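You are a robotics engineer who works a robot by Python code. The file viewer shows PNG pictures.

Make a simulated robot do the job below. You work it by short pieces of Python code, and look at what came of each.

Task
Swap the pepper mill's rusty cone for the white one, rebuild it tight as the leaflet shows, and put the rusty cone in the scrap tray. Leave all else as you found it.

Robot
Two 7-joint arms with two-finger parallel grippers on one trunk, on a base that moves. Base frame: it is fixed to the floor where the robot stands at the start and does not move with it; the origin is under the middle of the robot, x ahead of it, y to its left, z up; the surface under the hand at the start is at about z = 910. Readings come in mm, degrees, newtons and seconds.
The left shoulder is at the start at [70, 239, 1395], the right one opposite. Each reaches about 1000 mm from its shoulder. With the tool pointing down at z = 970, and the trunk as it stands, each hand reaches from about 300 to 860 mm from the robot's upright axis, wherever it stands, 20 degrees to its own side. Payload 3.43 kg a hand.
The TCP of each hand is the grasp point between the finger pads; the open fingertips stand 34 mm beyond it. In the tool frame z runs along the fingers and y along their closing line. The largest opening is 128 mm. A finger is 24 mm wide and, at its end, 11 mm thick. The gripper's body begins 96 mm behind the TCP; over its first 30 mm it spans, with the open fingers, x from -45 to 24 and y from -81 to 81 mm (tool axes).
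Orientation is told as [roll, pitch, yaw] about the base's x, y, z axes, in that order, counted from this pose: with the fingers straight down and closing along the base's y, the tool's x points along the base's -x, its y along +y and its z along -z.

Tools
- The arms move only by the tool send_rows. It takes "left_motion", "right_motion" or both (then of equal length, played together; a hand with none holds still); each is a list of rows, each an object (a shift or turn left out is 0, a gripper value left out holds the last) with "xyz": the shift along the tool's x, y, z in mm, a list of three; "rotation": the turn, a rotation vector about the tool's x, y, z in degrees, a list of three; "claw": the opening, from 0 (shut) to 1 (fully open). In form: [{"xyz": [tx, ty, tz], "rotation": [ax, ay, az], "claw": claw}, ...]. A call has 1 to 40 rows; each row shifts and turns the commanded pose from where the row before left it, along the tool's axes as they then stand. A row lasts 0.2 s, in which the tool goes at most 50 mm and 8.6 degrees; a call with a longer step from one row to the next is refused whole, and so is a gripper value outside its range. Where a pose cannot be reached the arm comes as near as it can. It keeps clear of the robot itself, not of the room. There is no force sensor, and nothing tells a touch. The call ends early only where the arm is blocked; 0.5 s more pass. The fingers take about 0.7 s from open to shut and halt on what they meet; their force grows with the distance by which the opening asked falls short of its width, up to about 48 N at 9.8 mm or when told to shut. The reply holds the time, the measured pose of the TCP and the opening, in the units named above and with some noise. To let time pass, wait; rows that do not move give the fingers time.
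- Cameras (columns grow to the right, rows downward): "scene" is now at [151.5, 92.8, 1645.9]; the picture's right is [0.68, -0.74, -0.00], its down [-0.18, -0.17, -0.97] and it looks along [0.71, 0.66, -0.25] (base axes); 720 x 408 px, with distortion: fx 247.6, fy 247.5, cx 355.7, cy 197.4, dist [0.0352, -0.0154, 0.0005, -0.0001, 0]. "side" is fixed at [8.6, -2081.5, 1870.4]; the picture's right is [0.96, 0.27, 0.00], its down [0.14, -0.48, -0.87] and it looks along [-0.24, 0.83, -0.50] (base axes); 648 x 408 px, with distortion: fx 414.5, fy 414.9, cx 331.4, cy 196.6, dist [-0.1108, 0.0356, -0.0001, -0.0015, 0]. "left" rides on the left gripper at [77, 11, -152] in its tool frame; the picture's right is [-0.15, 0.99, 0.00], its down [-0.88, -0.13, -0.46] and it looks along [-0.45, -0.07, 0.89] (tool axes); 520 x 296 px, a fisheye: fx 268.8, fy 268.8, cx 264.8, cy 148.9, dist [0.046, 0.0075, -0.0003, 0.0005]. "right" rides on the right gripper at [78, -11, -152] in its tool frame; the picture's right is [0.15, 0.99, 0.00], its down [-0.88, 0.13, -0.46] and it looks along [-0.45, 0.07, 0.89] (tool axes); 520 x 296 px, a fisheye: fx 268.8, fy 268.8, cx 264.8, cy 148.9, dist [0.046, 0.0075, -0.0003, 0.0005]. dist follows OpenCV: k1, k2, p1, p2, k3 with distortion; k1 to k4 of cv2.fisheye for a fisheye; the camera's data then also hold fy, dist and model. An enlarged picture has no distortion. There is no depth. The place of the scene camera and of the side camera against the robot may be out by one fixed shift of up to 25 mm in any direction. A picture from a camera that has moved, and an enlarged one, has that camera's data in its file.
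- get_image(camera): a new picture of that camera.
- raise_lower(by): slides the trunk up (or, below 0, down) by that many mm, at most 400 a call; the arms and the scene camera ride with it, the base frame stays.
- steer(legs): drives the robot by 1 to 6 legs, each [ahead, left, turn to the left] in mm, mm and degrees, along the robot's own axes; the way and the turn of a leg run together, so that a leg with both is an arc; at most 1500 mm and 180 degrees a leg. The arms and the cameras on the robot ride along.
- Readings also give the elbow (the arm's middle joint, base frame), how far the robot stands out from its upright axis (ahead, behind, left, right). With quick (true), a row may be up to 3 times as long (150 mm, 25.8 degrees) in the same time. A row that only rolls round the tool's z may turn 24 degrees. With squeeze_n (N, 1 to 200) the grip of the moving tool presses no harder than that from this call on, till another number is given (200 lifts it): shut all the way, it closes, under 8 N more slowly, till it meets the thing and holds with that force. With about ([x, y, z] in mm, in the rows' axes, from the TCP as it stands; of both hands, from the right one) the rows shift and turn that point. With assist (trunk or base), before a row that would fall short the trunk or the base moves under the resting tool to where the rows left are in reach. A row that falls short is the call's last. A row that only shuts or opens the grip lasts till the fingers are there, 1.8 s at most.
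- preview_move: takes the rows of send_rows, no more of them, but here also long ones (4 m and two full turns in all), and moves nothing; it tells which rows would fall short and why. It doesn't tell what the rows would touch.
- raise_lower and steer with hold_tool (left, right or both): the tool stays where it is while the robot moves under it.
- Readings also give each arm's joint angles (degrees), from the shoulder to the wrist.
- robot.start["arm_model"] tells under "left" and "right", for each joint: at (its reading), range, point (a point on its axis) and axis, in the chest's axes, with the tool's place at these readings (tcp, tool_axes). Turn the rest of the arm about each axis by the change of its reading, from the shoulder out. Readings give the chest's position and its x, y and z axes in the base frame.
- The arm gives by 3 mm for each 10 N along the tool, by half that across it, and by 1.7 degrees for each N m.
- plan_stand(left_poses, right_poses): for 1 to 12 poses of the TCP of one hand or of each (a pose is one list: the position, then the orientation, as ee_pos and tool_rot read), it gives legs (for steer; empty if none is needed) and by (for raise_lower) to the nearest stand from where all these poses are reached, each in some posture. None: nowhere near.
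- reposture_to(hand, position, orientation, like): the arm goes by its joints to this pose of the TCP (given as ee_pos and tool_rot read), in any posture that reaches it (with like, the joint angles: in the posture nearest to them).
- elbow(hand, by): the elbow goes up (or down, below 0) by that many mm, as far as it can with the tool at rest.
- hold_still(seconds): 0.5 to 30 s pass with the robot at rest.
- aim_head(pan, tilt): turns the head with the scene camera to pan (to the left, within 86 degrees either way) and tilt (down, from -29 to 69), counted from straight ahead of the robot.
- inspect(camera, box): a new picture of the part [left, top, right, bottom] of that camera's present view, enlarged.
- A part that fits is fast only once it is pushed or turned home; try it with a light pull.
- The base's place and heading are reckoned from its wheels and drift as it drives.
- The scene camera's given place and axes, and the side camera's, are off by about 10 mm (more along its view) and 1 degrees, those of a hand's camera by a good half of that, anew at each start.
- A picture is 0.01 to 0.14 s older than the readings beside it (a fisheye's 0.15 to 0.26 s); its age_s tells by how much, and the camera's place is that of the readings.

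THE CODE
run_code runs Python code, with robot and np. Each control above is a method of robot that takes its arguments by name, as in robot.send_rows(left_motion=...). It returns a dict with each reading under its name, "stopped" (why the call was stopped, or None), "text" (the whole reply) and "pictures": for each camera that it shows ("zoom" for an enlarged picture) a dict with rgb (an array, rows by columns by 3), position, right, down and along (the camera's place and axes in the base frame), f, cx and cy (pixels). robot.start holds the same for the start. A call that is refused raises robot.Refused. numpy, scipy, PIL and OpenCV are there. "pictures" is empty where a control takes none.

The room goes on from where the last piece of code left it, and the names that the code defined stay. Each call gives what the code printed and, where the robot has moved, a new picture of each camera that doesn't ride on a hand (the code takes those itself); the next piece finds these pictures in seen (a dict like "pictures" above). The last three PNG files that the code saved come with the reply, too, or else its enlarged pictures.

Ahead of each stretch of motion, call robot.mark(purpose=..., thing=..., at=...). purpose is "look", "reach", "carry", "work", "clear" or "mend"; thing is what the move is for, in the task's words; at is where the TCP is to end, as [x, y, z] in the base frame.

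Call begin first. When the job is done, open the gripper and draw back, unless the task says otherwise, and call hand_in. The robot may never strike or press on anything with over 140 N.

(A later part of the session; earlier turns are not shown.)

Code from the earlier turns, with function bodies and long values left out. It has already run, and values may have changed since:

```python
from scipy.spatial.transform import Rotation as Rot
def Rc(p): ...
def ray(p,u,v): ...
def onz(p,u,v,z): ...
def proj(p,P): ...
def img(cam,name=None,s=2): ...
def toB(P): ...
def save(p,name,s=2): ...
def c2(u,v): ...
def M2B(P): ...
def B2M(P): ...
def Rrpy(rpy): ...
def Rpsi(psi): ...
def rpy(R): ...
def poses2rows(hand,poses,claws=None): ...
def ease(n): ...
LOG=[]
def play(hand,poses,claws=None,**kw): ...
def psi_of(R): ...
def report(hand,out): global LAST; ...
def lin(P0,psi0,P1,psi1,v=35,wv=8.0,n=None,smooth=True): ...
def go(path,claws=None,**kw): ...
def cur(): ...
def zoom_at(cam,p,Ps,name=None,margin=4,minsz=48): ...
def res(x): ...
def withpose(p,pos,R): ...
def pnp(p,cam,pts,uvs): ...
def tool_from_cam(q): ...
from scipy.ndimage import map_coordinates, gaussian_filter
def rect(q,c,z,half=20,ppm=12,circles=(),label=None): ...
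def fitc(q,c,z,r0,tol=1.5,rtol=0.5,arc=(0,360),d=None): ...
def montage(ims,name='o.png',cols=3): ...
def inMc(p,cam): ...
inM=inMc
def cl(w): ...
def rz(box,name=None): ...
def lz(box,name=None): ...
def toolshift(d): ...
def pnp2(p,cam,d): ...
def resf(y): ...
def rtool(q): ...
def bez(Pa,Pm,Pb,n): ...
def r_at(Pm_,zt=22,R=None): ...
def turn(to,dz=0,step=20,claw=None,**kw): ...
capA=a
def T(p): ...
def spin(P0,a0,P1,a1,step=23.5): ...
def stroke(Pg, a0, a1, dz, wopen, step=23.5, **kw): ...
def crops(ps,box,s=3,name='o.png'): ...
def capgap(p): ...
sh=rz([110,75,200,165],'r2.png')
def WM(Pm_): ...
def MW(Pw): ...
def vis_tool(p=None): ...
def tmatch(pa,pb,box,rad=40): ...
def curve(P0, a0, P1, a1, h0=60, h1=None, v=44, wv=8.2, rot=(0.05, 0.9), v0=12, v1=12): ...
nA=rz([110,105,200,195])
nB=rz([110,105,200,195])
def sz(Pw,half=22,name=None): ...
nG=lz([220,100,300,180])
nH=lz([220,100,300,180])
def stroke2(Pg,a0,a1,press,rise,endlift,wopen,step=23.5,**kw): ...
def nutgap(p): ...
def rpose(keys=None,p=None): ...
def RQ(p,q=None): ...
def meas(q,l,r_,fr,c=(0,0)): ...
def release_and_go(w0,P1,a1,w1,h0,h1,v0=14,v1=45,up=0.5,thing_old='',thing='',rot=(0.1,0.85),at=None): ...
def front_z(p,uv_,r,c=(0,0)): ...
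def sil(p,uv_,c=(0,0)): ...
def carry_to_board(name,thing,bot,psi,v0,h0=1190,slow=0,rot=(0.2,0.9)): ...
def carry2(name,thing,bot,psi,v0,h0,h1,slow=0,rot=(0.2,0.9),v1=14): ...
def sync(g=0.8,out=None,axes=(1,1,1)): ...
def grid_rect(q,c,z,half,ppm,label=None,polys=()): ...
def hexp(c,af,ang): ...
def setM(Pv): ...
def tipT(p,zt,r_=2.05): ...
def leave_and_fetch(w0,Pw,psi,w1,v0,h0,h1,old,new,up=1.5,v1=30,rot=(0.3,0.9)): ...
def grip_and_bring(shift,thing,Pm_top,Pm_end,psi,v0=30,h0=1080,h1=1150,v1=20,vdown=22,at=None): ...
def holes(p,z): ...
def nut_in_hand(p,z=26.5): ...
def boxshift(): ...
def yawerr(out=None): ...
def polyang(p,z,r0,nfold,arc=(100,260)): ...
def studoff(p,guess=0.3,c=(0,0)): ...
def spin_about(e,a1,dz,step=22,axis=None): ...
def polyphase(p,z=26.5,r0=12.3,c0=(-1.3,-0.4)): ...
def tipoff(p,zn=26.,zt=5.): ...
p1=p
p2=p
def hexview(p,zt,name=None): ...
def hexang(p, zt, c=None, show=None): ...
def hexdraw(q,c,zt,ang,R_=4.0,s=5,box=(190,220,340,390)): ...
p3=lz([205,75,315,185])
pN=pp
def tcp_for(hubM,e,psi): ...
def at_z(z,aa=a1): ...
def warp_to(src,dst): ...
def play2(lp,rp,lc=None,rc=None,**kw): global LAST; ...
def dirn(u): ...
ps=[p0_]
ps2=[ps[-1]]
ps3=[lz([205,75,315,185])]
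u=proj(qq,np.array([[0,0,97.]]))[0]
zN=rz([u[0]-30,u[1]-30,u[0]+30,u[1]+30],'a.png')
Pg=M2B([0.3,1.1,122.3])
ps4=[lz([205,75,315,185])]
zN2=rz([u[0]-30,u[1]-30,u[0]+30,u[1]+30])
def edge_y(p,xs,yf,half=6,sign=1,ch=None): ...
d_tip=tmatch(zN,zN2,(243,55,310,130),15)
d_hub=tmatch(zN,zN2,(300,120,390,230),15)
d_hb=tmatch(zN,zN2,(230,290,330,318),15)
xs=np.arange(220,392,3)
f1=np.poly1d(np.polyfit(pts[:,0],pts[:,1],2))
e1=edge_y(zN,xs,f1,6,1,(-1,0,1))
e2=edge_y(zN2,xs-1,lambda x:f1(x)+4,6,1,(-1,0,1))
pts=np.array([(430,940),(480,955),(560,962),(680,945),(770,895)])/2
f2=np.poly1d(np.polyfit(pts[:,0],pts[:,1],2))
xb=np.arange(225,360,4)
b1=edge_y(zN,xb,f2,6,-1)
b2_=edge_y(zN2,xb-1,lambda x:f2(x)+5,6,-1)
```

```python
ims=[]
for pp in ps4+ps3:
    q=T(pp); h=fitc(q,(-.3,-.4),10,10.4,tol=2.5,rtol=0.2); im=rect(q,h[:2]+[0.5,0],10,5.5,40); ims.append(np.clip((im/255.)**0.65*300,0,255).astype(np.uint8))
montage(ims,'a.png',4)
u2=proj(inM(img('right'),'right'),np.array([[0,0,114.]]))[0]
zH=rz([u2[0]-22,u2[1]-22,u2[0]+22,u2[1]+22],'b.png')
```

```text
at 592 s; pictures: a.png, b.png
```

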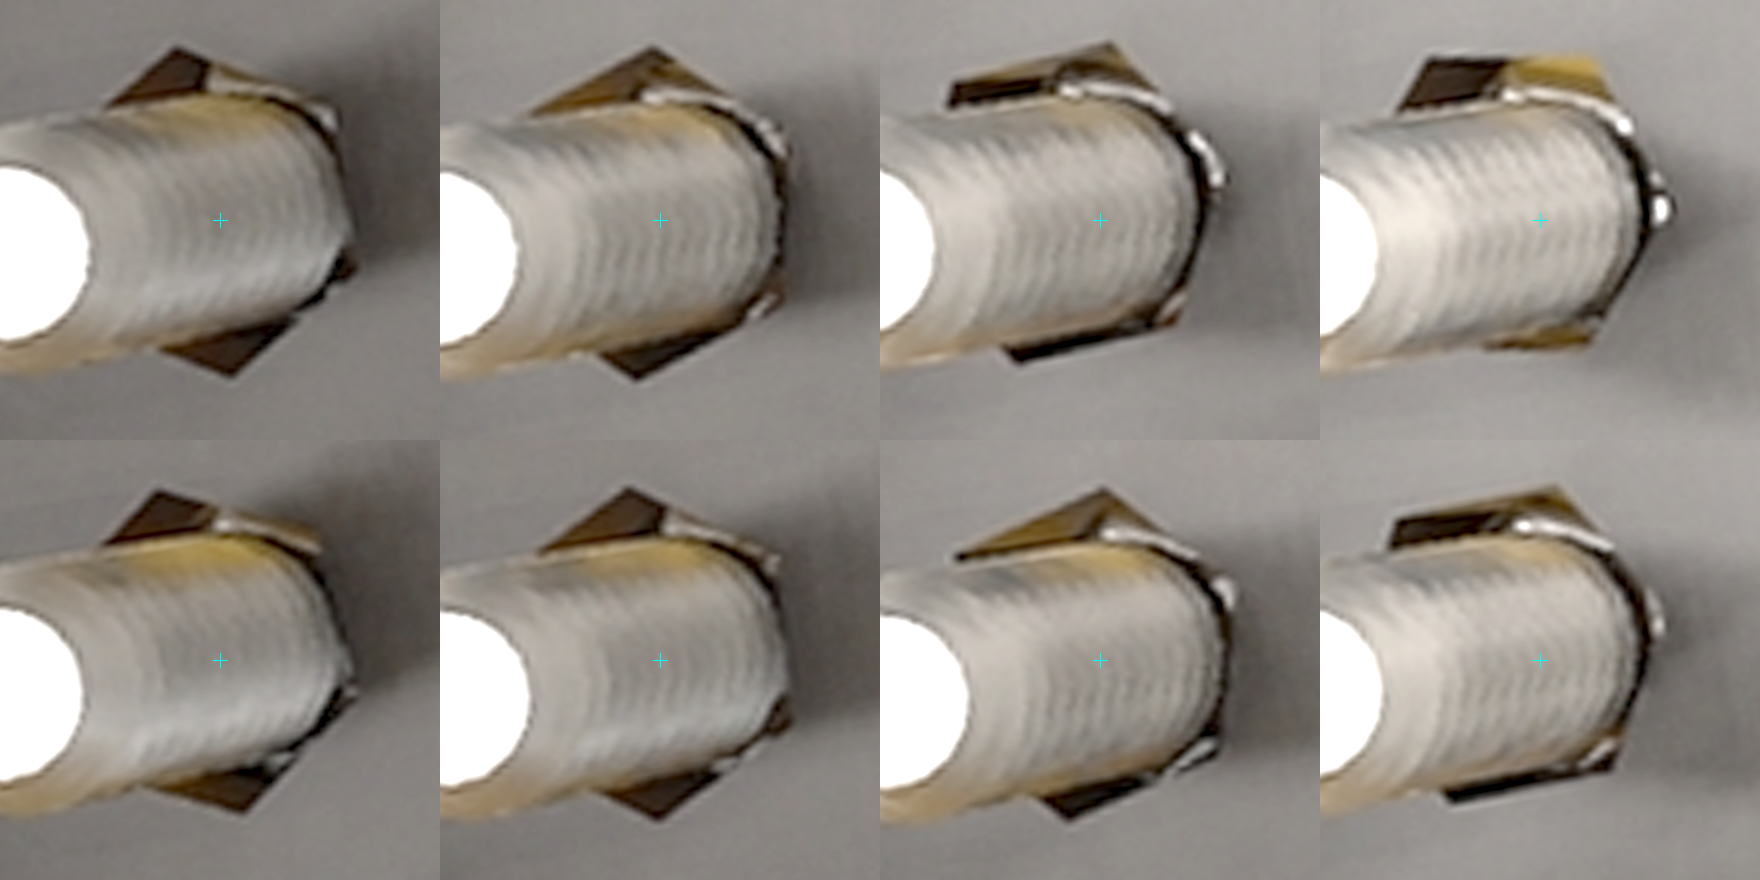

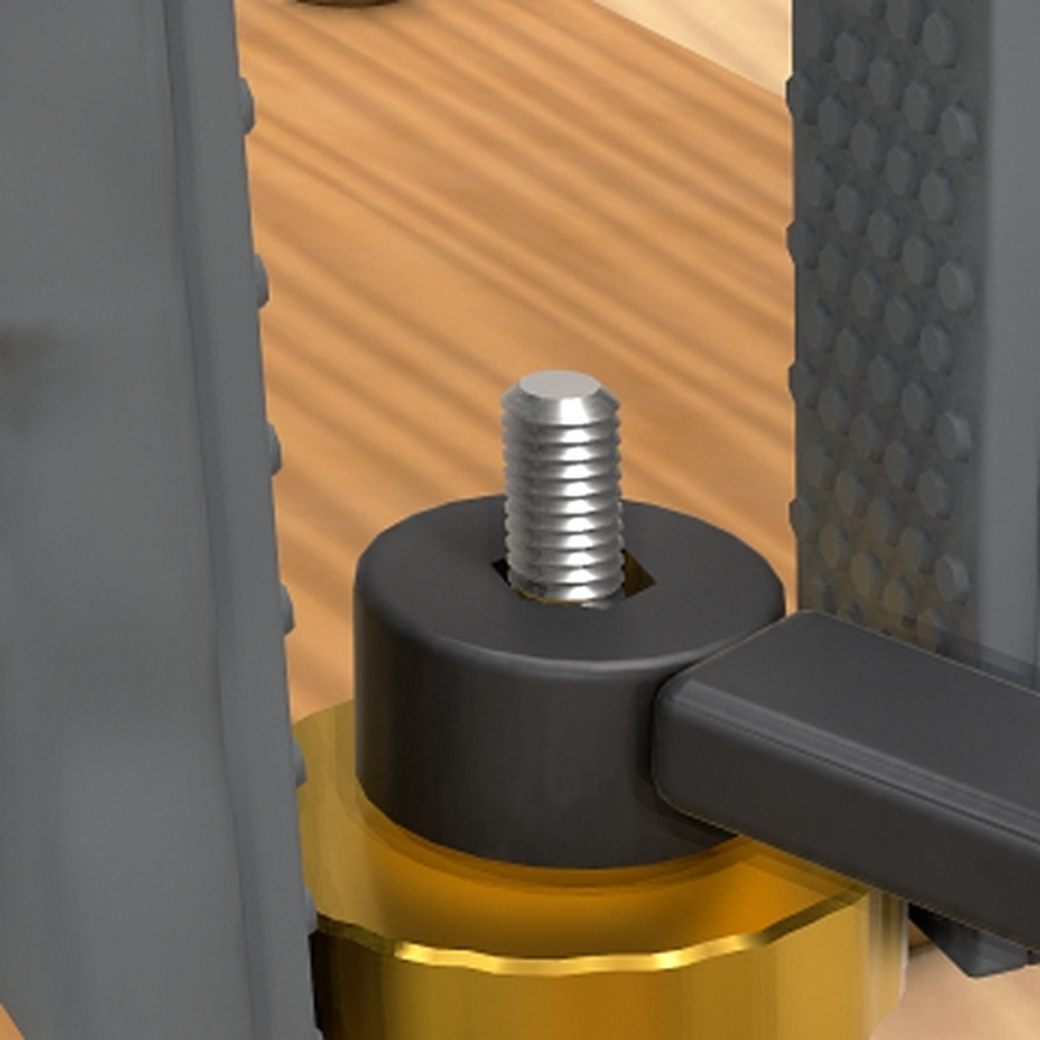

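```python
def depth(pic,tipuv,botpts,hubpts,toppts=None):
    qq=inM(pic,'right'); c0=onz(qq,*c2(*tipuv),121.8); f=fitc(qq,c0[:2],121.8,2.05,tol=0.8,rtol=0); c=f[:2]
    res=[np.round(f,2)]
    for pts,r_,sg,ch in ((botpts,17.65,1,(-1,0,1)),(hubpts,10.55,1,(1,0,-1))):
        pts=np.array(pts)/2; f1=np.poly1d(np.polyfit(pts[:,0],pts[:,1],2)); xs=np.arange(int(pts[0,0]),int(pts[-1,0]),2)
        e=edge_y(pic,xs,f1,5,sg,ch); zs=[front_z(qq,(x,y),r_,c) for x,y in zip(xs,e)]; res.append((round(np.mean(zs),2),round(np.std(zs),2)))
    return res
print('now ',depth(zN2,(549,143),[(400,878),(450,885),(550,893),(640,888),(740,862)],[(440,608),(560,627),(660,615)]))
print('zN  ',depth(zN,(551,135),[(430,875),(555,882),(640,880),(740,855)],[(440,600),(560,619),(660,607)]))
print('nA  ',depth(nA,(472,255),[(350,835),(420,843),(490,850),(580,840),(660,808)],[(380,620),(490,636),(590,618)]))
for i,(h,c,o) in enumerate(LOG[:62]):
    print(i,h,np.round(B2M(c[0]),1),round(Rot.from_matrix(c[1].T@Rrpy(o[h+'_tool_rot'])).as_rotvec(degrees=True)[2],1),o[h+'_gripper_width'],o[h+'_joint angles'][-1])
print(nA.keys())
```

```text
now  [array([-3.15,  0.77,  2.05]), (np.float64(85.6), np.float64(0.1)), (np.float64(98.09), np.float64(0.11))]
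zN   [array([2.77, 1.18, 2.05]), (np.float64(87.09), np.float64(0.09)), (np.float64(98.95), np.float64(0.09))]
nA   [array([1.42, 1.76, 2.05]), (np.float64(87.03), np.float64(0.1)), (np.float64(99.0), np.float64(0.04))]
0 right [174.  -10.5  98.8] 0.0 128.3 64.4
1 left [  1.5  -3.3 246.3] 0.1 127.9 -48.7
2 left [  1.5  -3.3 206.3] 0.1 96.0 -158.9
3 left [  0.7   1.2 147. ] 0.0 35.9 -164.7
4 left [  0.1   1.6 147. ] 0.1 24.1 -135.3
5 right [ 20.3  79.6 128.8] 0.2 46.4 94.6
6 right [ 20.3  79.7 128.8] 0.2 21.8 94.6
7 left [  0.1   1.6 147. ] 0.1 23.0 -45.1
8 left [  0.1   1.6 147.5] -0.1 23.0 139.8
9 left [  0.1   1.6 150. ] -0.1 23.9 161.8
10 left [  0.1   1.6 151.5] -0.0 23.3 162.1
11 left [  0.1   1.6 152.5] 0.2 23.3 162.2
12 left [  0.1   1.6 153.5] -0.2 24.5 162.8
13 left [  0.1   1.6 179.5] -0.1 24.5 163.3
14 left [-291.  -199.9  -30.9] -0.5 24.5 60.4
15 left [-291.  -199.9  -34.9] -0.6 24.5 60.3
16 left [-291.  -199.9  -28.9] -0.1 38.3 60.0
17 left [  0.   1. 172.] 0.1 46.6 17.9
18 left [  0.3   1.2 120.8] 0.1 46.6 14.9
19 left [  0.3   1.2 120.8] 0.1 32.6 14.8
20 left [  0.3   1.2 121. ] 0.0 32.6 72.9
21 left [ -0.   26.3 133.6] 0.1 26.2 41.4
22 left [ -0.   26.3 133.6] 0.1 13.0 41.5
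23 right [174.  -10.5  98.8] -0.1 128.1 77.8
24 left [ -0.   26.3 165.6] 0.0 13.0 41.8
25 left [-503.  -285.3  -30.9] -0.2 13.0 -65.7
26 left [-503.  -285.3  -28.4] 0.1 27.9 -65.8
27 left [  0.2   0.8 120.5] 0.2 46.3 -162.7
28 left [ -1.9  -0.2 120.5] 0.2 32.5 -162.9
29 left [ -0.3   0.3 120.5] 0.2 32.5 -74.2
30 left [ -0.3   0.3 119. ] 0.1 32.5 137.4
31 left [ -0.3   0.3 124.2] 0.3 34.0 154.7
32 left [ -0.3   0.3 125.6] -0.1 32.5 155.2
33 left [ -0.3   0.3 126.5] -0.0 32.8 155.2
34 left [ -0.3   0.3 130.5] -0.1 32.8 155.1
35 left [-333.8 -234.7  -30.4] -0.2 32.8 54.0
36 left [-333.8 -234.7  -29.9] 0.1 45.5 53.6
37 left [ -0.3   0.3 112.6] -0.2 38.7 128.3
38 left [ -0.3   0.  128.6] -0.2 25.5 128.7
39 left [-375.  -272.1  -21.8] -0.2 25.5 88.5
40 left [-375.  -272.1  -22.5] -0.2 37.7 88.4
41 left [ -0.2   0.2 101.4] -0.2 41.6 128.0
42 left [ -0.7  -0.8 123.4] -0.1 28.8 128.5
43 left [-349.5 -148.8  -23.9] -0.1 28.8 58.9
44 left [-349.5 -148.8  -23.9] -0.1 40.6 58.9
45 left [-58.   -0.   57.6] -0.3 36.2 -52.1
46 left [-58.   -0.   57.6] 0.1 24.9 -18.0
47 left [-58.   -0.   58.1] -0.1 24.9 153.8
48 left [-58.2  -0.   60. ] -0.1 23.8 154.1
49 left [-58.2  -0.   61.4] 0.1 23.3 154.2
50 left [-58.2  -0.   62.3] -0.1 24.2 154.7
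51 left [-58.2  -0.   63.2] -0.1 24.5 155.1
52 left [-416.7 -308.6  -28.6] 0.1 24.5 40.3
53 left [-416.7 -308.6  -27.1] 0.1 35.4 40.3
54 left [58.   0.  57.4] -0.2 35.4 -41.5
55 left [58.   0.  57.9] -0.1 24.7 152.7
56 left [58.2  0.  59.2] 0.1 23.5 158.8
57 left [58.2  0.  60.1] -0.2 23.6 159.3
58 left [58.2  0.  62.1] 0.0 24.4 159.9
59 left [58.2  0.  63. ] 0.0 23.3 160.6
60 left [ 58.2   0.  171.5] -0.0 23.3 152.6
61 left [-459.5 -343.5  -26.1] -0.3 23.0 32.7
dict_keys(['position', 'right', 'down', 'along', 'f', 'cx', 'cy', 'age_s', 'rgb'])
at 592 s; pictures: none, as the robot has not moved
```

```python
def depth2(pic,tipuv,botpts,hubpts,axis=(0.5,1.3)):
    qq=inM(pic,'right'); c0=onz(qq,*c2(*tipuv),121.8); f=fitc(qq,c0[:2],121.8,2.05,tol=0.8,rtol=0)
    u=proj(qq,np.array([[f[0],f[1],121.8]]))[0]; o,d=ray(qq,*u); t=(axis[0]-o[0])/d[0]; Pt=o+t*d
    qq=withpose(qq,qq['position']+[0,axis[1]-Pt[1],121.8-Pt[2]],Rc(qq)); c=np.array(axis); res=[np.round(qq['position'],1)]
    for pts,r_,sg,ch in ((botpts,17.65,1,(-1,0,1)),(hubpts,10.55,1,(1,0,-1))):
        pts=np.array(pts)/2; f1=np.poly1d(np.polyfit(pts[:,0],pts[:,1],2)); xs=np.arange(int(pts[0,0]),int(pts[-1,0]),2)
        e=edge_y(pic,xs,f1,5,sg,ch); zs=[front_z(qq,(x,y),r_,c) for x,y in zip(xs,e)]; res.append(round(float(np.mean(zs)),2))
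    return res+[round(res[2]-res[1],2)]
print('now ',depth2(zN2,(549,143),[(400,878),(450,885),(550,893),(640,888),(740,862)],[(440,608),(560,627),(660,615)]))
print('zN  ',depth2(zN,(551,135),[(430,875),(555,882),(640,880),(740,855)],[(440,600),(560,619),(660,607)]))
print('nA  ',depth2(nA,(472,255),[(350,835),(420,843),(490,850),(580,840),(660,808)],[(380,620),(490,636),(590,618)]))
save(nB,'a.png'); save(sh,'b.png'); save(capA,'c.png')
```

```text
now  [array([199.1,  47.2, 204.2]), 86.46, 98.63, 12.17]
zN   [array([198.8,  46.5, 204.2]), 86.55, 98.61, 12.06]
nA   [array([160.9,  54. , 204.9]), 86.75, 98.82, 12.07]
at 592 s; pictures: a.png, b.png, c.png
```

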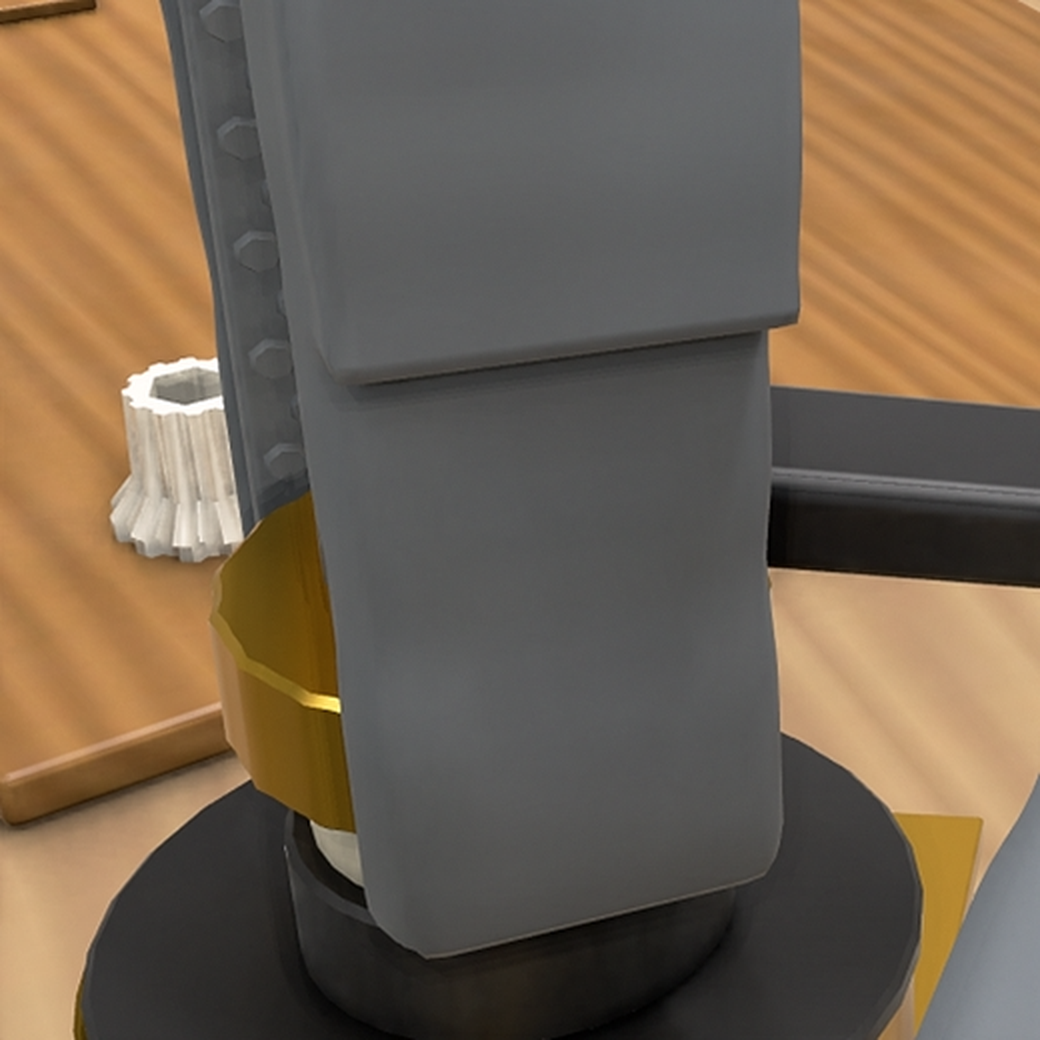

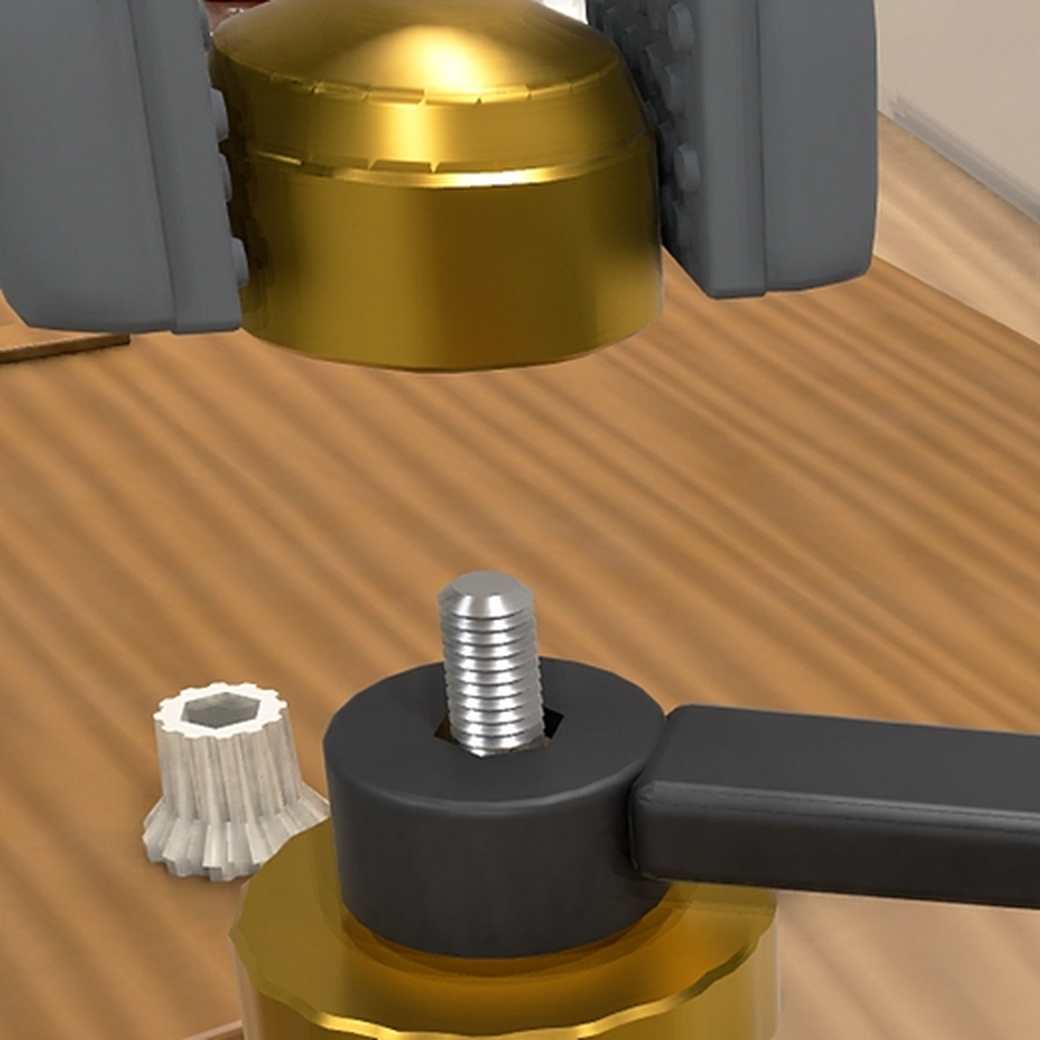

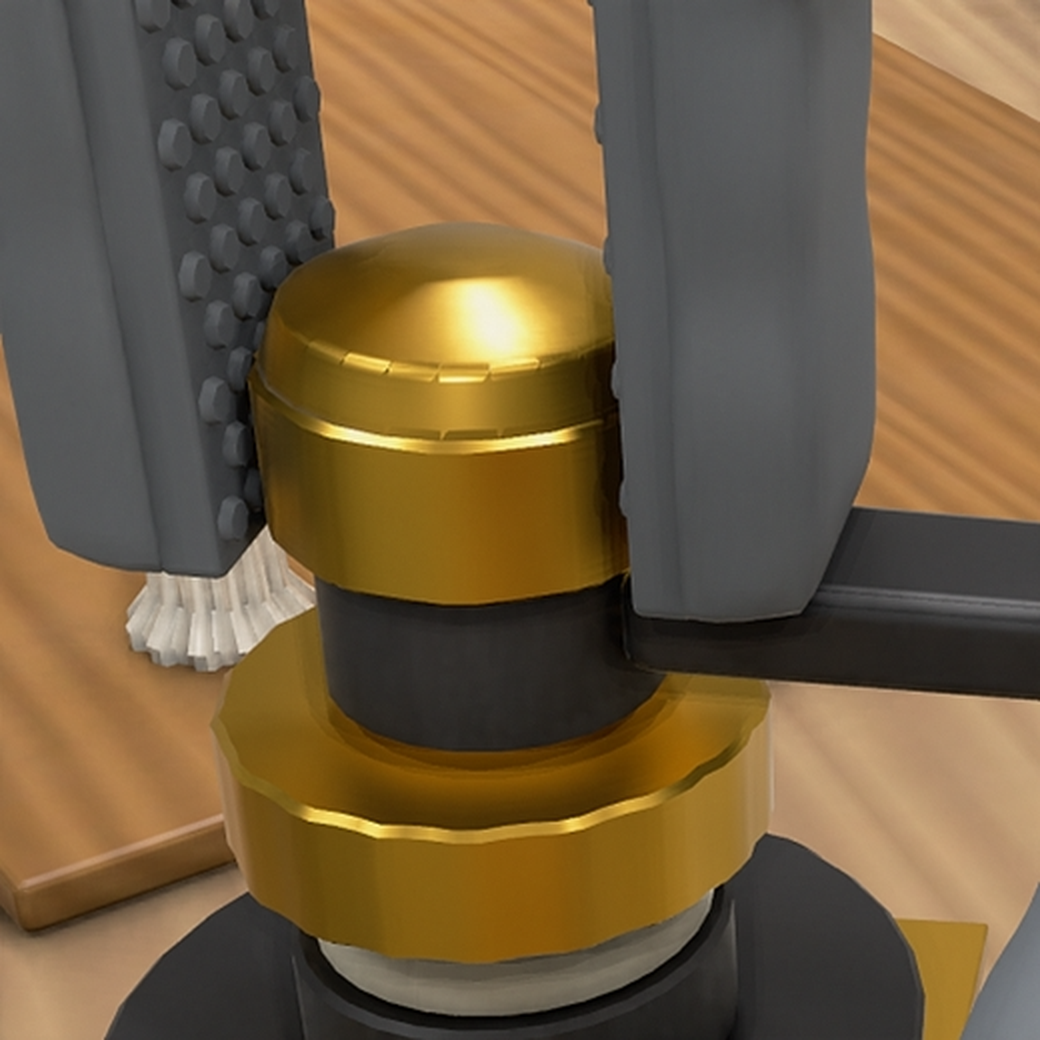

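```python
def lobes(pp,c0=(-.5,-.3),arc=(-62,62)):
    q=T(pp); n=fitc(q,c0,26,17.3,tol=2.8,rtol=0); im=gaussian_filter(q['rgb'].astype(float),(0.6,0.6,0))
    A=np.arange(arc[0],arc[1],1.0); R_=np.arange(16.6,18.9,0.03); out=[]
    for a_ in A:
        P=np.c_[n[0]+R_*np.cos(np.radians(a_)),n[1]+R_*np.sin(np.radians(a_)),np.full(len(R_),36.)]
        P[:,0]+=0.0; u=proj(q,P); g=np.stack([map_coordinates(im[...,k],[u[:,1],u[:,0]],order=1) for k in range(3)],-1)@np.array([1,0.3,-1.3])
        out.append(R_[np.argmin(np.gradient(gaussian_filter(g,2)))])
    r_=np.array(out); r_=r_-np.poly1d(np.polyfit(A,r_,3))(A)
    sp={m:np.mean(r_*np.exp(-1j*np.radians(A*m))) for m in range(12,25)}
    return sp
for nm,L in (('ps',ps),('ps2',ps2),('ps3',ps3),('ps4',ps4),('pN',[p1,p2,p3,pN])):
    for x in L:
        sp=lobes(x); m=max(sp,key=lambda k:abs(sp[k])); print(nm,m,round(abs(sp[m]),3),[round(-np.degrees(np.angle(sp[k]))/k%(360/k),1) for k in (16,18,20)])
montage([rect(T(x),(0,-.3),26,20,11) for x in (ps[0],ps2[-1],ps3[0],ps3[-1],ps4[0],ps4[-1],pN,p1)],'a.png',4)
```

```text
ps 18 0.09 [np.float64(21.9), np.float64(14.9), np.float64(13.6)]
ps 18 0.085 [np.float64(21.4), np.float64(15.1), np.float64(13.0)]
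ps 18 0.085 [np.float64(21.8), np.float64(15.1), np.float64(13.3)]
ps 18 0.082 [np.float64(21.7), np.float64(15.1), np.float64(13.4)]
ps2 18 0.082 [np.float64(21.7), np.float64(15.1), np.float64(13.4)]
ps2 18 0.085 [np.float64(21.9), np.float64(15.0), np.float64(12.9)]
ps2 18 0.089 [np.float64(0.2), np.float64(15.3), np.float64(12.6)]
ps3 18 0.092 [np.float64(3.6), np.float64(0.3), np.float64(14.6)]
ps3 18 0.093 [np.float64(3.5), np.float64(0.3), np.float64(14.7)]
ps3 17 0.09 [np.float64(2.8), np.float64(20.0), np.float64(13.6)]
ps3 18 0.096 [np.float64(3.6), np.float64(0.1), np.float64(14.3)]
ps4 19 0.084 [np.float64(6.3), np.float64(10.7), np.float64(7.8)]
ps4 19 0.087 [np.float64(4.2), np.float64(10.1), np.float64(7.5)]
ps4 19 0.085 [np.float64(6.5), np.float64(9.5), np.float64(6.5)]
ps4 13 0.055 [np.float64(6.5), np.float64(8.9), np.float64(9.2)]
pN 18 0.104 [np.float64(8.1), np.float64(3.1), np.float64(2.2)]
pN 19 0.064 [np.float64(8.4), np.float64(11.4), np.float64(10.1)]
pN 19 0.092 [np.float64(3.5), np.float64(14.6), np.float64(11.9)]
pN 19 0.101 [np.float64(4.7), np.float64(15.7), np.float64(12.3)]
at 592 s; pictures: a.png
```

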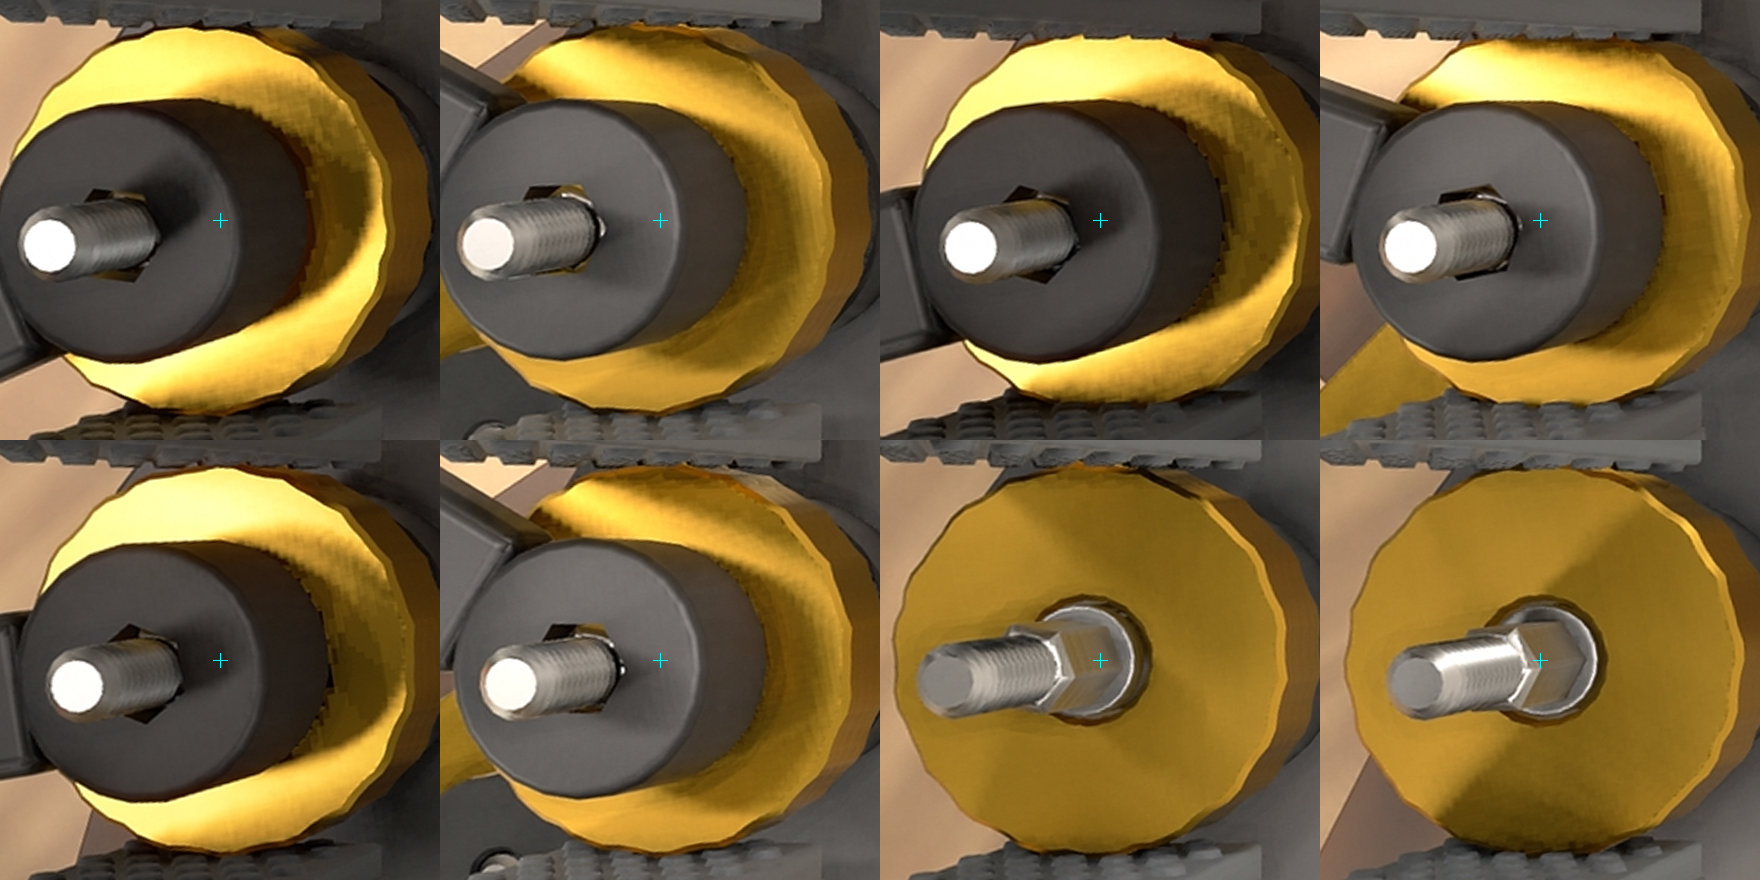

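```python
P,a=cur(); robot.mark(purpose="work",thing="brass nut",at=list(map(float,P+[0,0,3])))
go([(P+np.array([0,0,3.2]),a)])
zN3=rz([u[0]-30,u[1]-30,u[0]+30,u[1]+30]); crops([zN2,zN3],(180,40,470,520),2,'b.png')
print('tip',tmatch(zN2,zN3,(243,55,310,130),25),'hub',tmatch(zN2,zN3,(230,290,330,318),25),'nut',tmatch(zN2,zN3,(230,350,380,385),25),'lid',tmatch(zN2,zN3,(420,395,500,470),15),'board',tmatch(zN2,zN3,(215,10,330,50),9))
pU=lz([205,75,315,185])
```

```text
t=592.5 W=[ 590.1   -53.35 1056.4 ] M=[ -0.72   1.72 123.01] err=[ 1.09  0.5  -2.49] rerr=[ 0.4 -0.2  0. ] w=35.0 q=[  94.    6. -110.   88.   95.  -71.  -11.]
["left joints allow a turn about the tool's z of: [160.0, -200.0]"]
tip (array([ 0.09, -0.09], dtype=float32), 0.9958240389823914) hub (array([0.01, 0.03], dtype=float32), 0.9969325661659241) nut (array([-0.71, -0.09], dtype=float32), 0.9940718412399292) lid (array([ 0.15, -0.04], dtype=float32), 0.9996100664138794) board (array([2.3 , 0.82], dtype=float32), 0.9847040772438049)
at 593 s; pictures: scene, side, b.png
```

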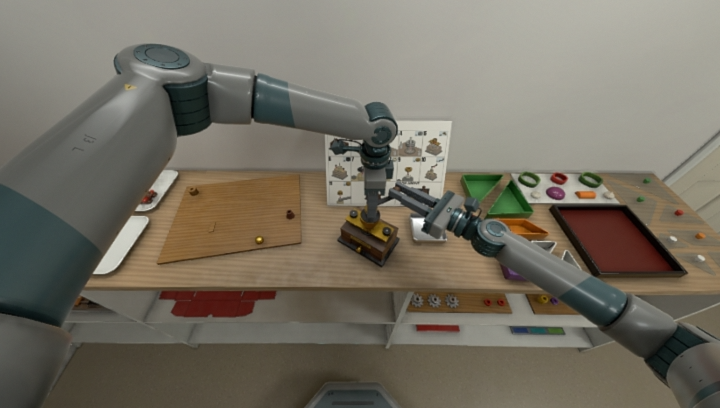

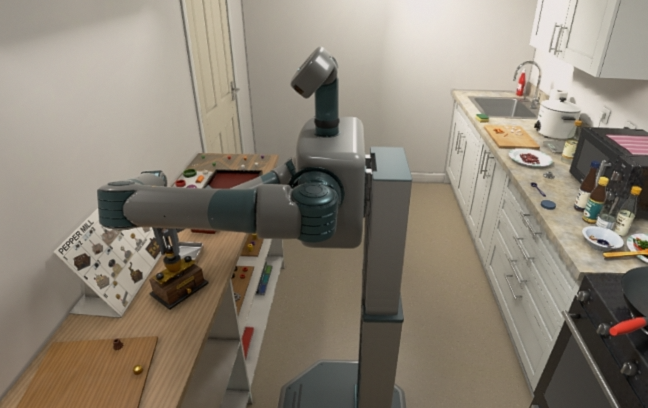

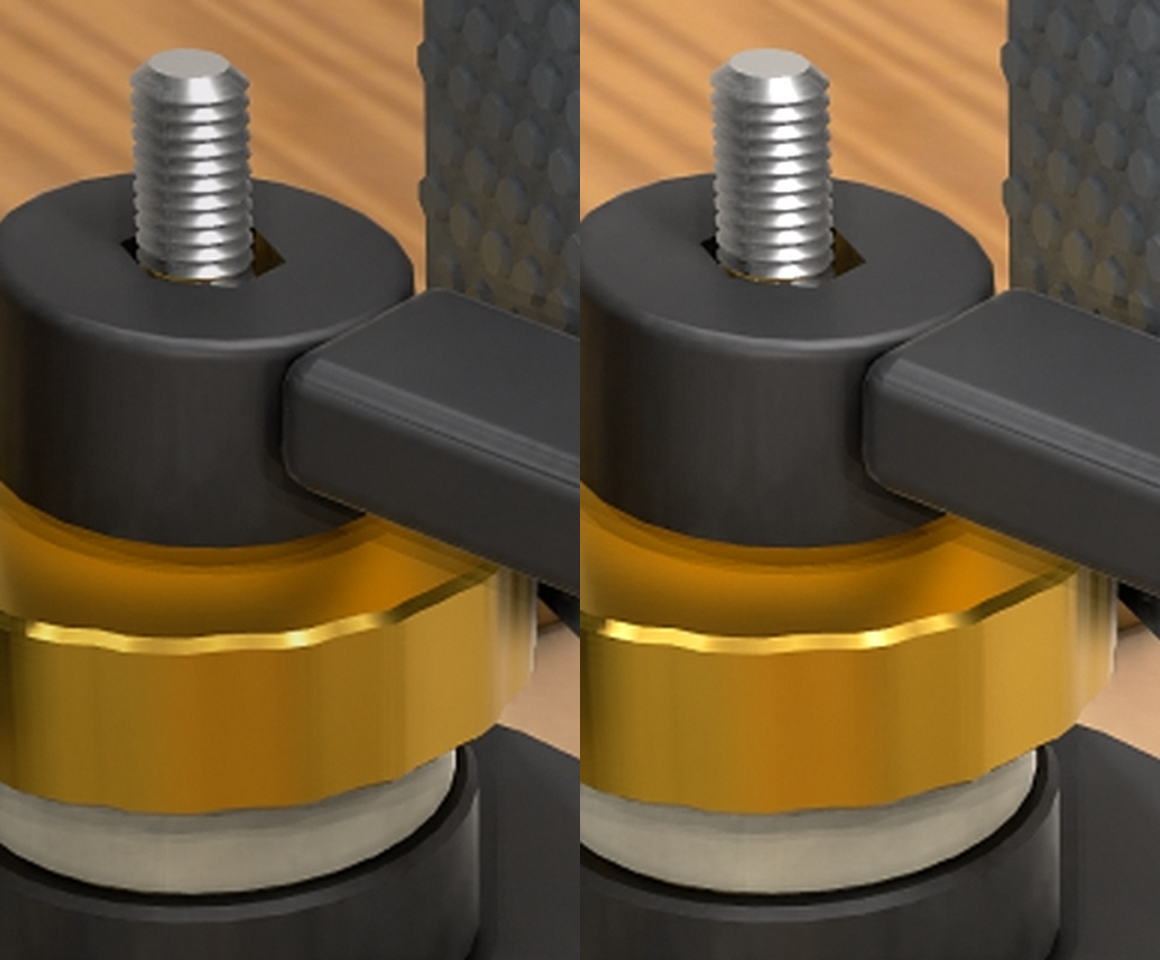

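```python
P,a=cur(); robot.mark(purpose="clear",thing="brass nut",at=list(map(float,M2B([0,0,170]))))
P=P-np.array([0,0,2.5]); go([(P,a)],[cl(42)])
pO=lz([205,75,315,185]); zO=rz([u2[0]-22,u2[1]-22,u2[0]+22,u2[1]+22])
print([round(-np.degrees(np.angle(lobes(x)[18]))/18%20,1) for x in (pU,pO)])
ims=[]
for x in (pU,pO):
    q=T(x); h=fitc(q,(-.3,-.4),10,10.4,tol=2.5,rtol=0.2); im=rect(q,h[:2]+[-1,0],10,8,40); ims.append(np.clip((im/255.)**0.65*300,0,255).astype(np.uint8))
montage(ims,'c.png',2)
P1=toB([585,300.7,906.8]); robot.mark(purpose="reach",thing="brass cap",at=list(map(float,P1)))
path=curve(P,a,P1,70,h0=1150,h1=1060,v0=48,v1=30,rot=(0.12,0.88)); n=len(path); k=n//2
r=go(path,[None]*(k-2)+list(np.linspace(cl(42),cl(37),5))+[None]*(n-k-3))
p=lz([205,75,315,185],'a.png'); q=T(p)
print(fitc(q,(0,0),26,12.5,tol=4,rtol=0.5))
zF=rz([u[0]-30,u[1]-30,u[0]+30,u[1]+30],'b.png')
```

```text
t=593.5 W=[ 588.88  -52.85 1056.7 ] M=[ -0.46   0.43 123.31] err=[-0.13  1.    0.31] rerr=[-0.  -0.3 -0.2] w=42.1 q=[  94.    6. -110.   88.   95.  -71.  -10.]
["left joints allow a turn about the tool's z of: [160.0, -200.0]"]
[np.float64(7.4), np.float64(10.6)]
t=602.0 W=[584.52 300.38 908.6 ] M=[-291.02 -200.47  -24.79] err=[-0.48 -0.32  1.8 ] rerr=[-0.2  0.3  0. ] w=37.3 q=[  87.   42. -124.   96.   83.  -54.  126.]
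["left joints allow a turn about the tool's z of: [300.0, -40.0]"]
[ 1.49 -0.21 12.78]
at 602 s; pictures: scene, side, c.png, a.png, b.png
```

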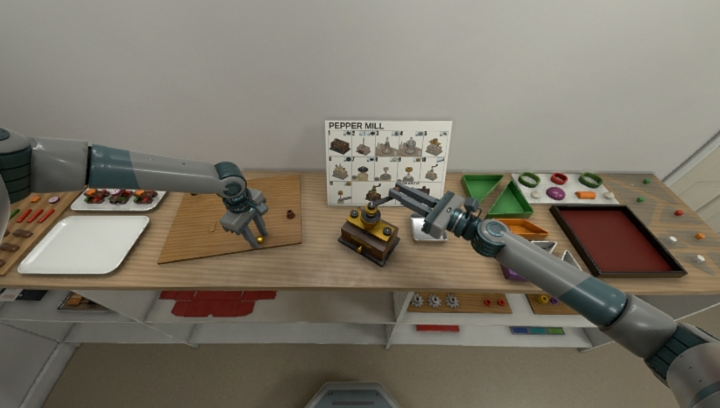

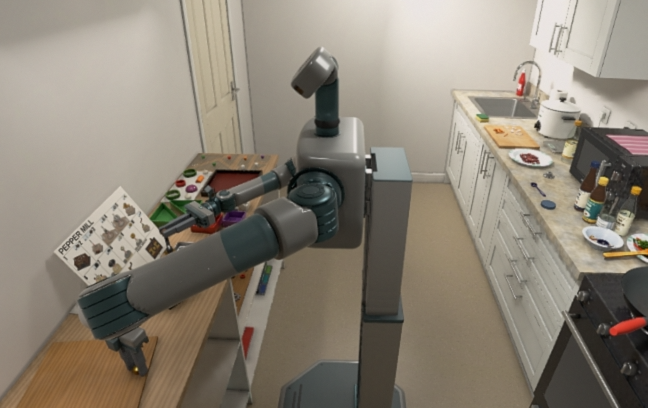

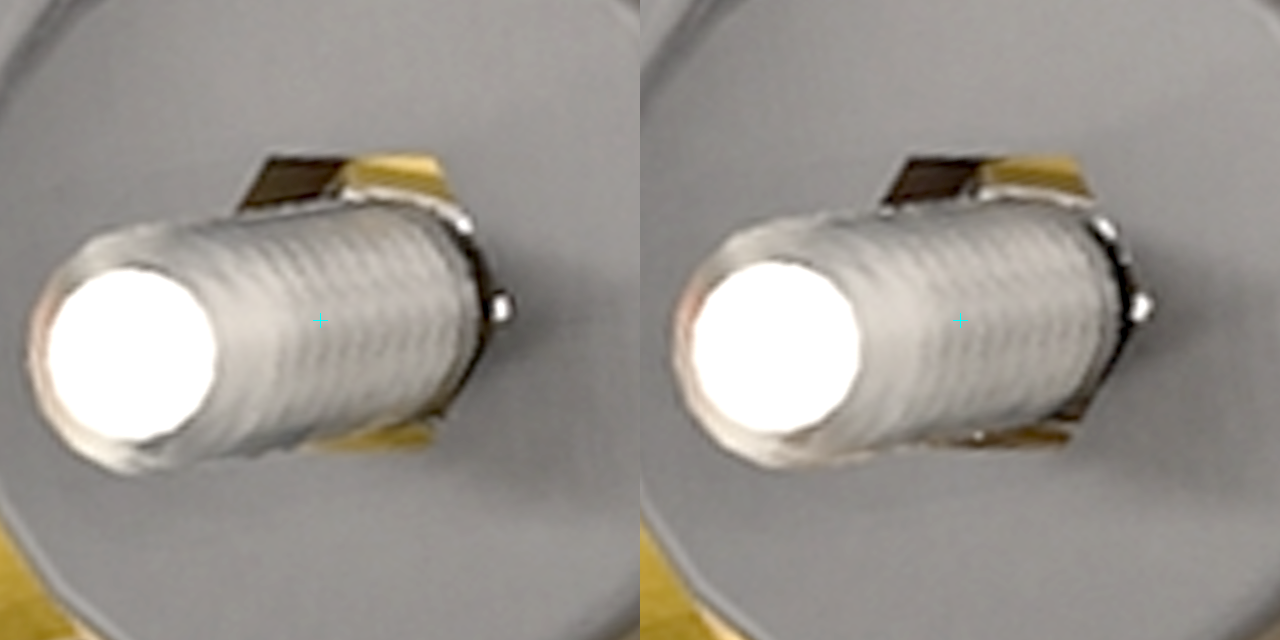

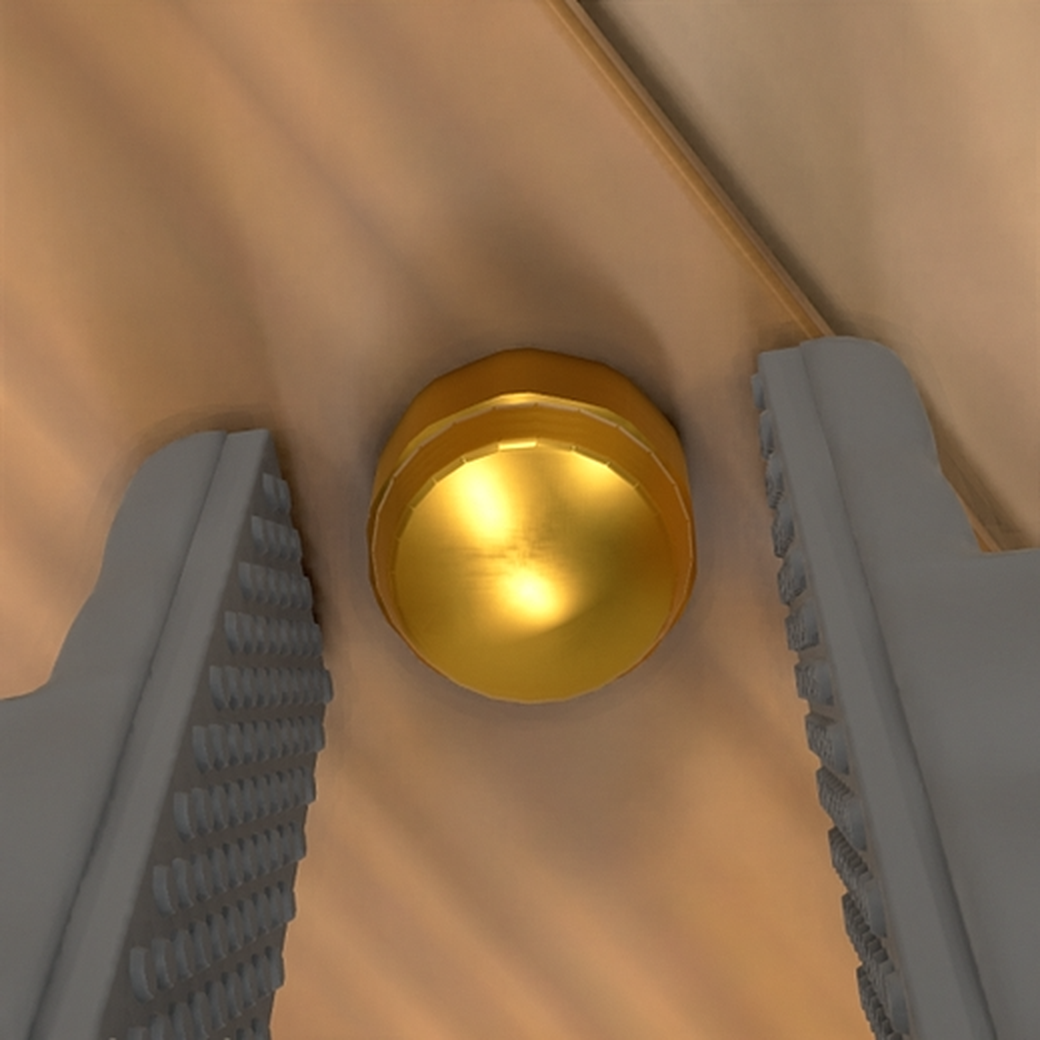

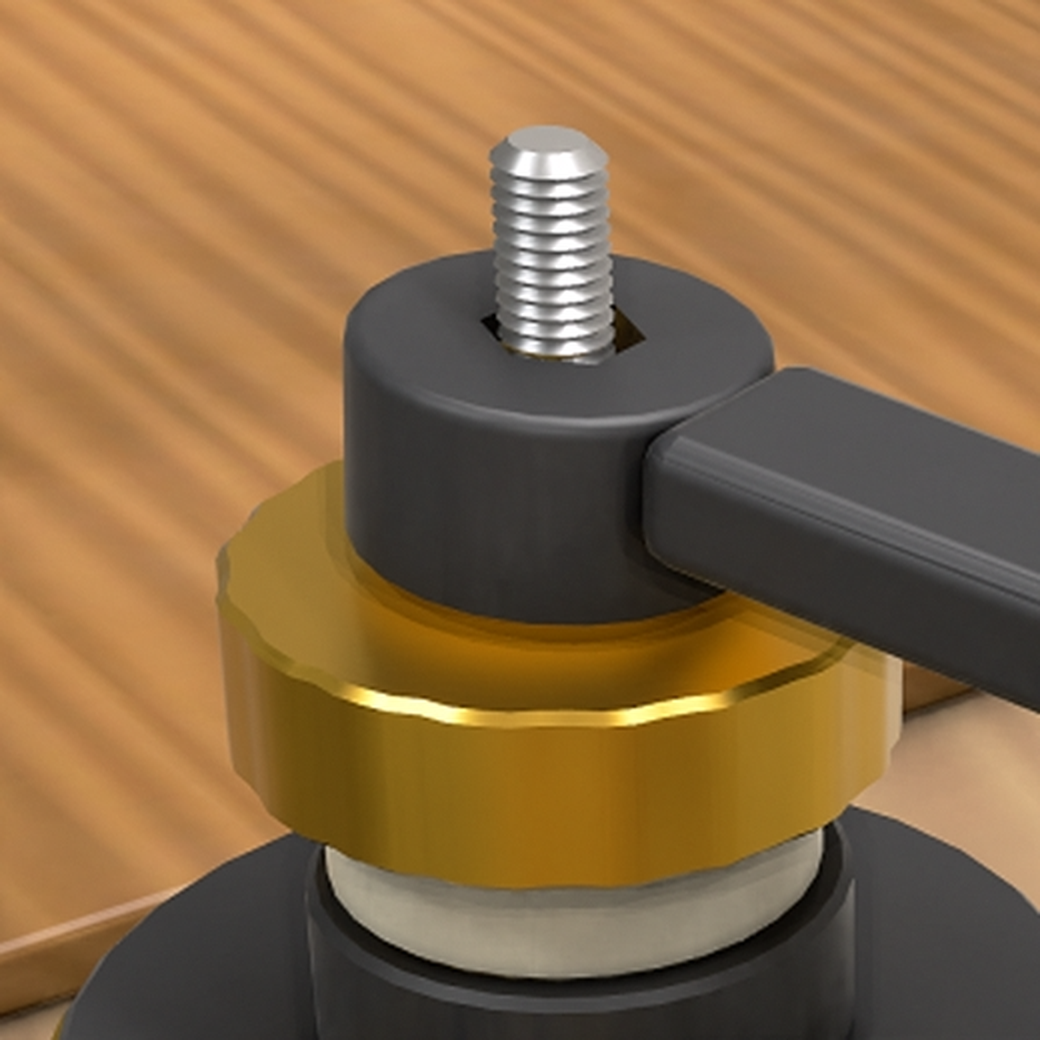

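```python
pcap=p
def tippoly(pp,c0=(-.5,-.3)):
    q=T(pp); n=fitc(q,c0,26,17.3,tol=2.8,rtol=0); t=fitc(q,n[:2]+[-0.3,0],1,2.05,tol=2.0,rtol=0); im=gaussian_filter(q['rgb'].astype(float).mean(2),0.4)
    A=np.arange(0,360,1.5); R_=np.arange(1.6,2.5,0.01); out=[]
    for a_ in A:
        P=np.c_[t[0]+R_*np.cos(np.radians(a_)),t[1]+R_*np.sin(np.radians(a_)),np.full(len(R_),1.)]
        uu=proj(q,P); g=map_coordinates(im,[uu[:,1],uu[:,0]],order=3); d=np.abs(np.gradient(g))**3; out.append((d*R_).sum()/d.sum())
    r_=np.array(out); r_=r_-gaussian_filter(r_,14,mode='wrap'); r_=np.clip(r_,-.06,.06)
    return {m:np.mean(r_*np.exp(-1j*np.radians(A*m))) for m in range(8,30)}
for nm,L in (('ps',ps),('ps2',ps2[1:]),('ps3',ps3),('ps4',ps4),('rel',[pU,pO])):
    for x in L:
        sp=tippoly(x); o=sorted(sp,key=lambda k:-abs(sp[k]))[:2]; print(nm,[(m,round(abs(sp[m])*1000,1),round(-np.degrees(np.angle(sp[m]))/m%(360/m),1)) for m in o],'| 16:',round(-np.degrees(np.angle(sp[16]))/16%22.5,1),round(abs(sp[16])*1000,1))
```

```text
ps [(16, np.float64(5.4), np.float64(0.1)), (8, np.float64(3.9), np.float64(26.1))] | 16: 0.1 5.4
ps [(16, np.float64(7.1), np.float64(17.7)), (9, np.float64(3.8), np.float64(33.3))] | 16: 17.7 7.1
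ps [(16, np.float64(5.2), np.float64(9.1)), (13, np.float64(4.2), np.float64(10.4))] | 16: 9.1 5.2
ps [(16, np.float64(8.9), np.float64(9.0)), (13, np.float64(3.5), np.float64(9.8))] | 16: 9.0 8.9
ps2 [(16, np.float64(5.7), np.float64(8.8)), (12, np.float64(4.2), np.float64(21.9))] | 16: 8.8 5.7
ps2 [(8, np.float64(5.3), np.float64(3.6)), (16, np.float64(5.1), np.float64(8.7))] | 16: 8.7 5.1
ps3 [(16, np.float64(4.5), np.float64(4.0)), (12, np.float64(3.3), np.float64(26.3))] | 16: 4.0 4.5
ps3 [(16, np.float64(5.0), np.float64(4.1)), (12, np.float64(3.8), np.float64(27.0))] | 16: 4.1 5.0
ps3 [(16, np.float64(4.2), np.float64(5.1)), (12, np.float64(2.1), np.float64(27.1))] | 16: 5.1 4.2
ps3 [(16, np.float64(5.9), np.float64(4.6)), (14, np.float64(4.7), np.float64(21.1))] | 16: 4.6 5.9
ps4 [(16, np.float64(4.7), np.float64(5.9)), (9, np.float64(2.0), np.float64(30.2))] | 16: 5.9 4.7
ps4 [(16, np.float64(6.7), np.float64(6.6)), (26, np.float64(2.7), np.float64(9.1))] | 16: 6.6 6.7
ps4 [(16, np.float64(5.2), np.float64(5.5)), (8, np.float64(3.3), np.float64(7.5))] | 16: 5.5 5.2
ps4 [(8, np.float64(6.7), np.float64(5.4)), (16, np.float64(4.0), np.float64(5.1))] | 16: 5.1 4.0
rel [(8, np.float64(7.1), np.float64(3.8)), (16, np.float64(4.1), np.float64(6.8))] | 16: 6.8 4.1
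rel [(16, np.float64(6.8), np.float64(7.9)), (8, np.float64(4.1), np.float64(0.6))] | 16: 7.9 6.8
at 602 s; pictures: none, as the robot has not moved
```

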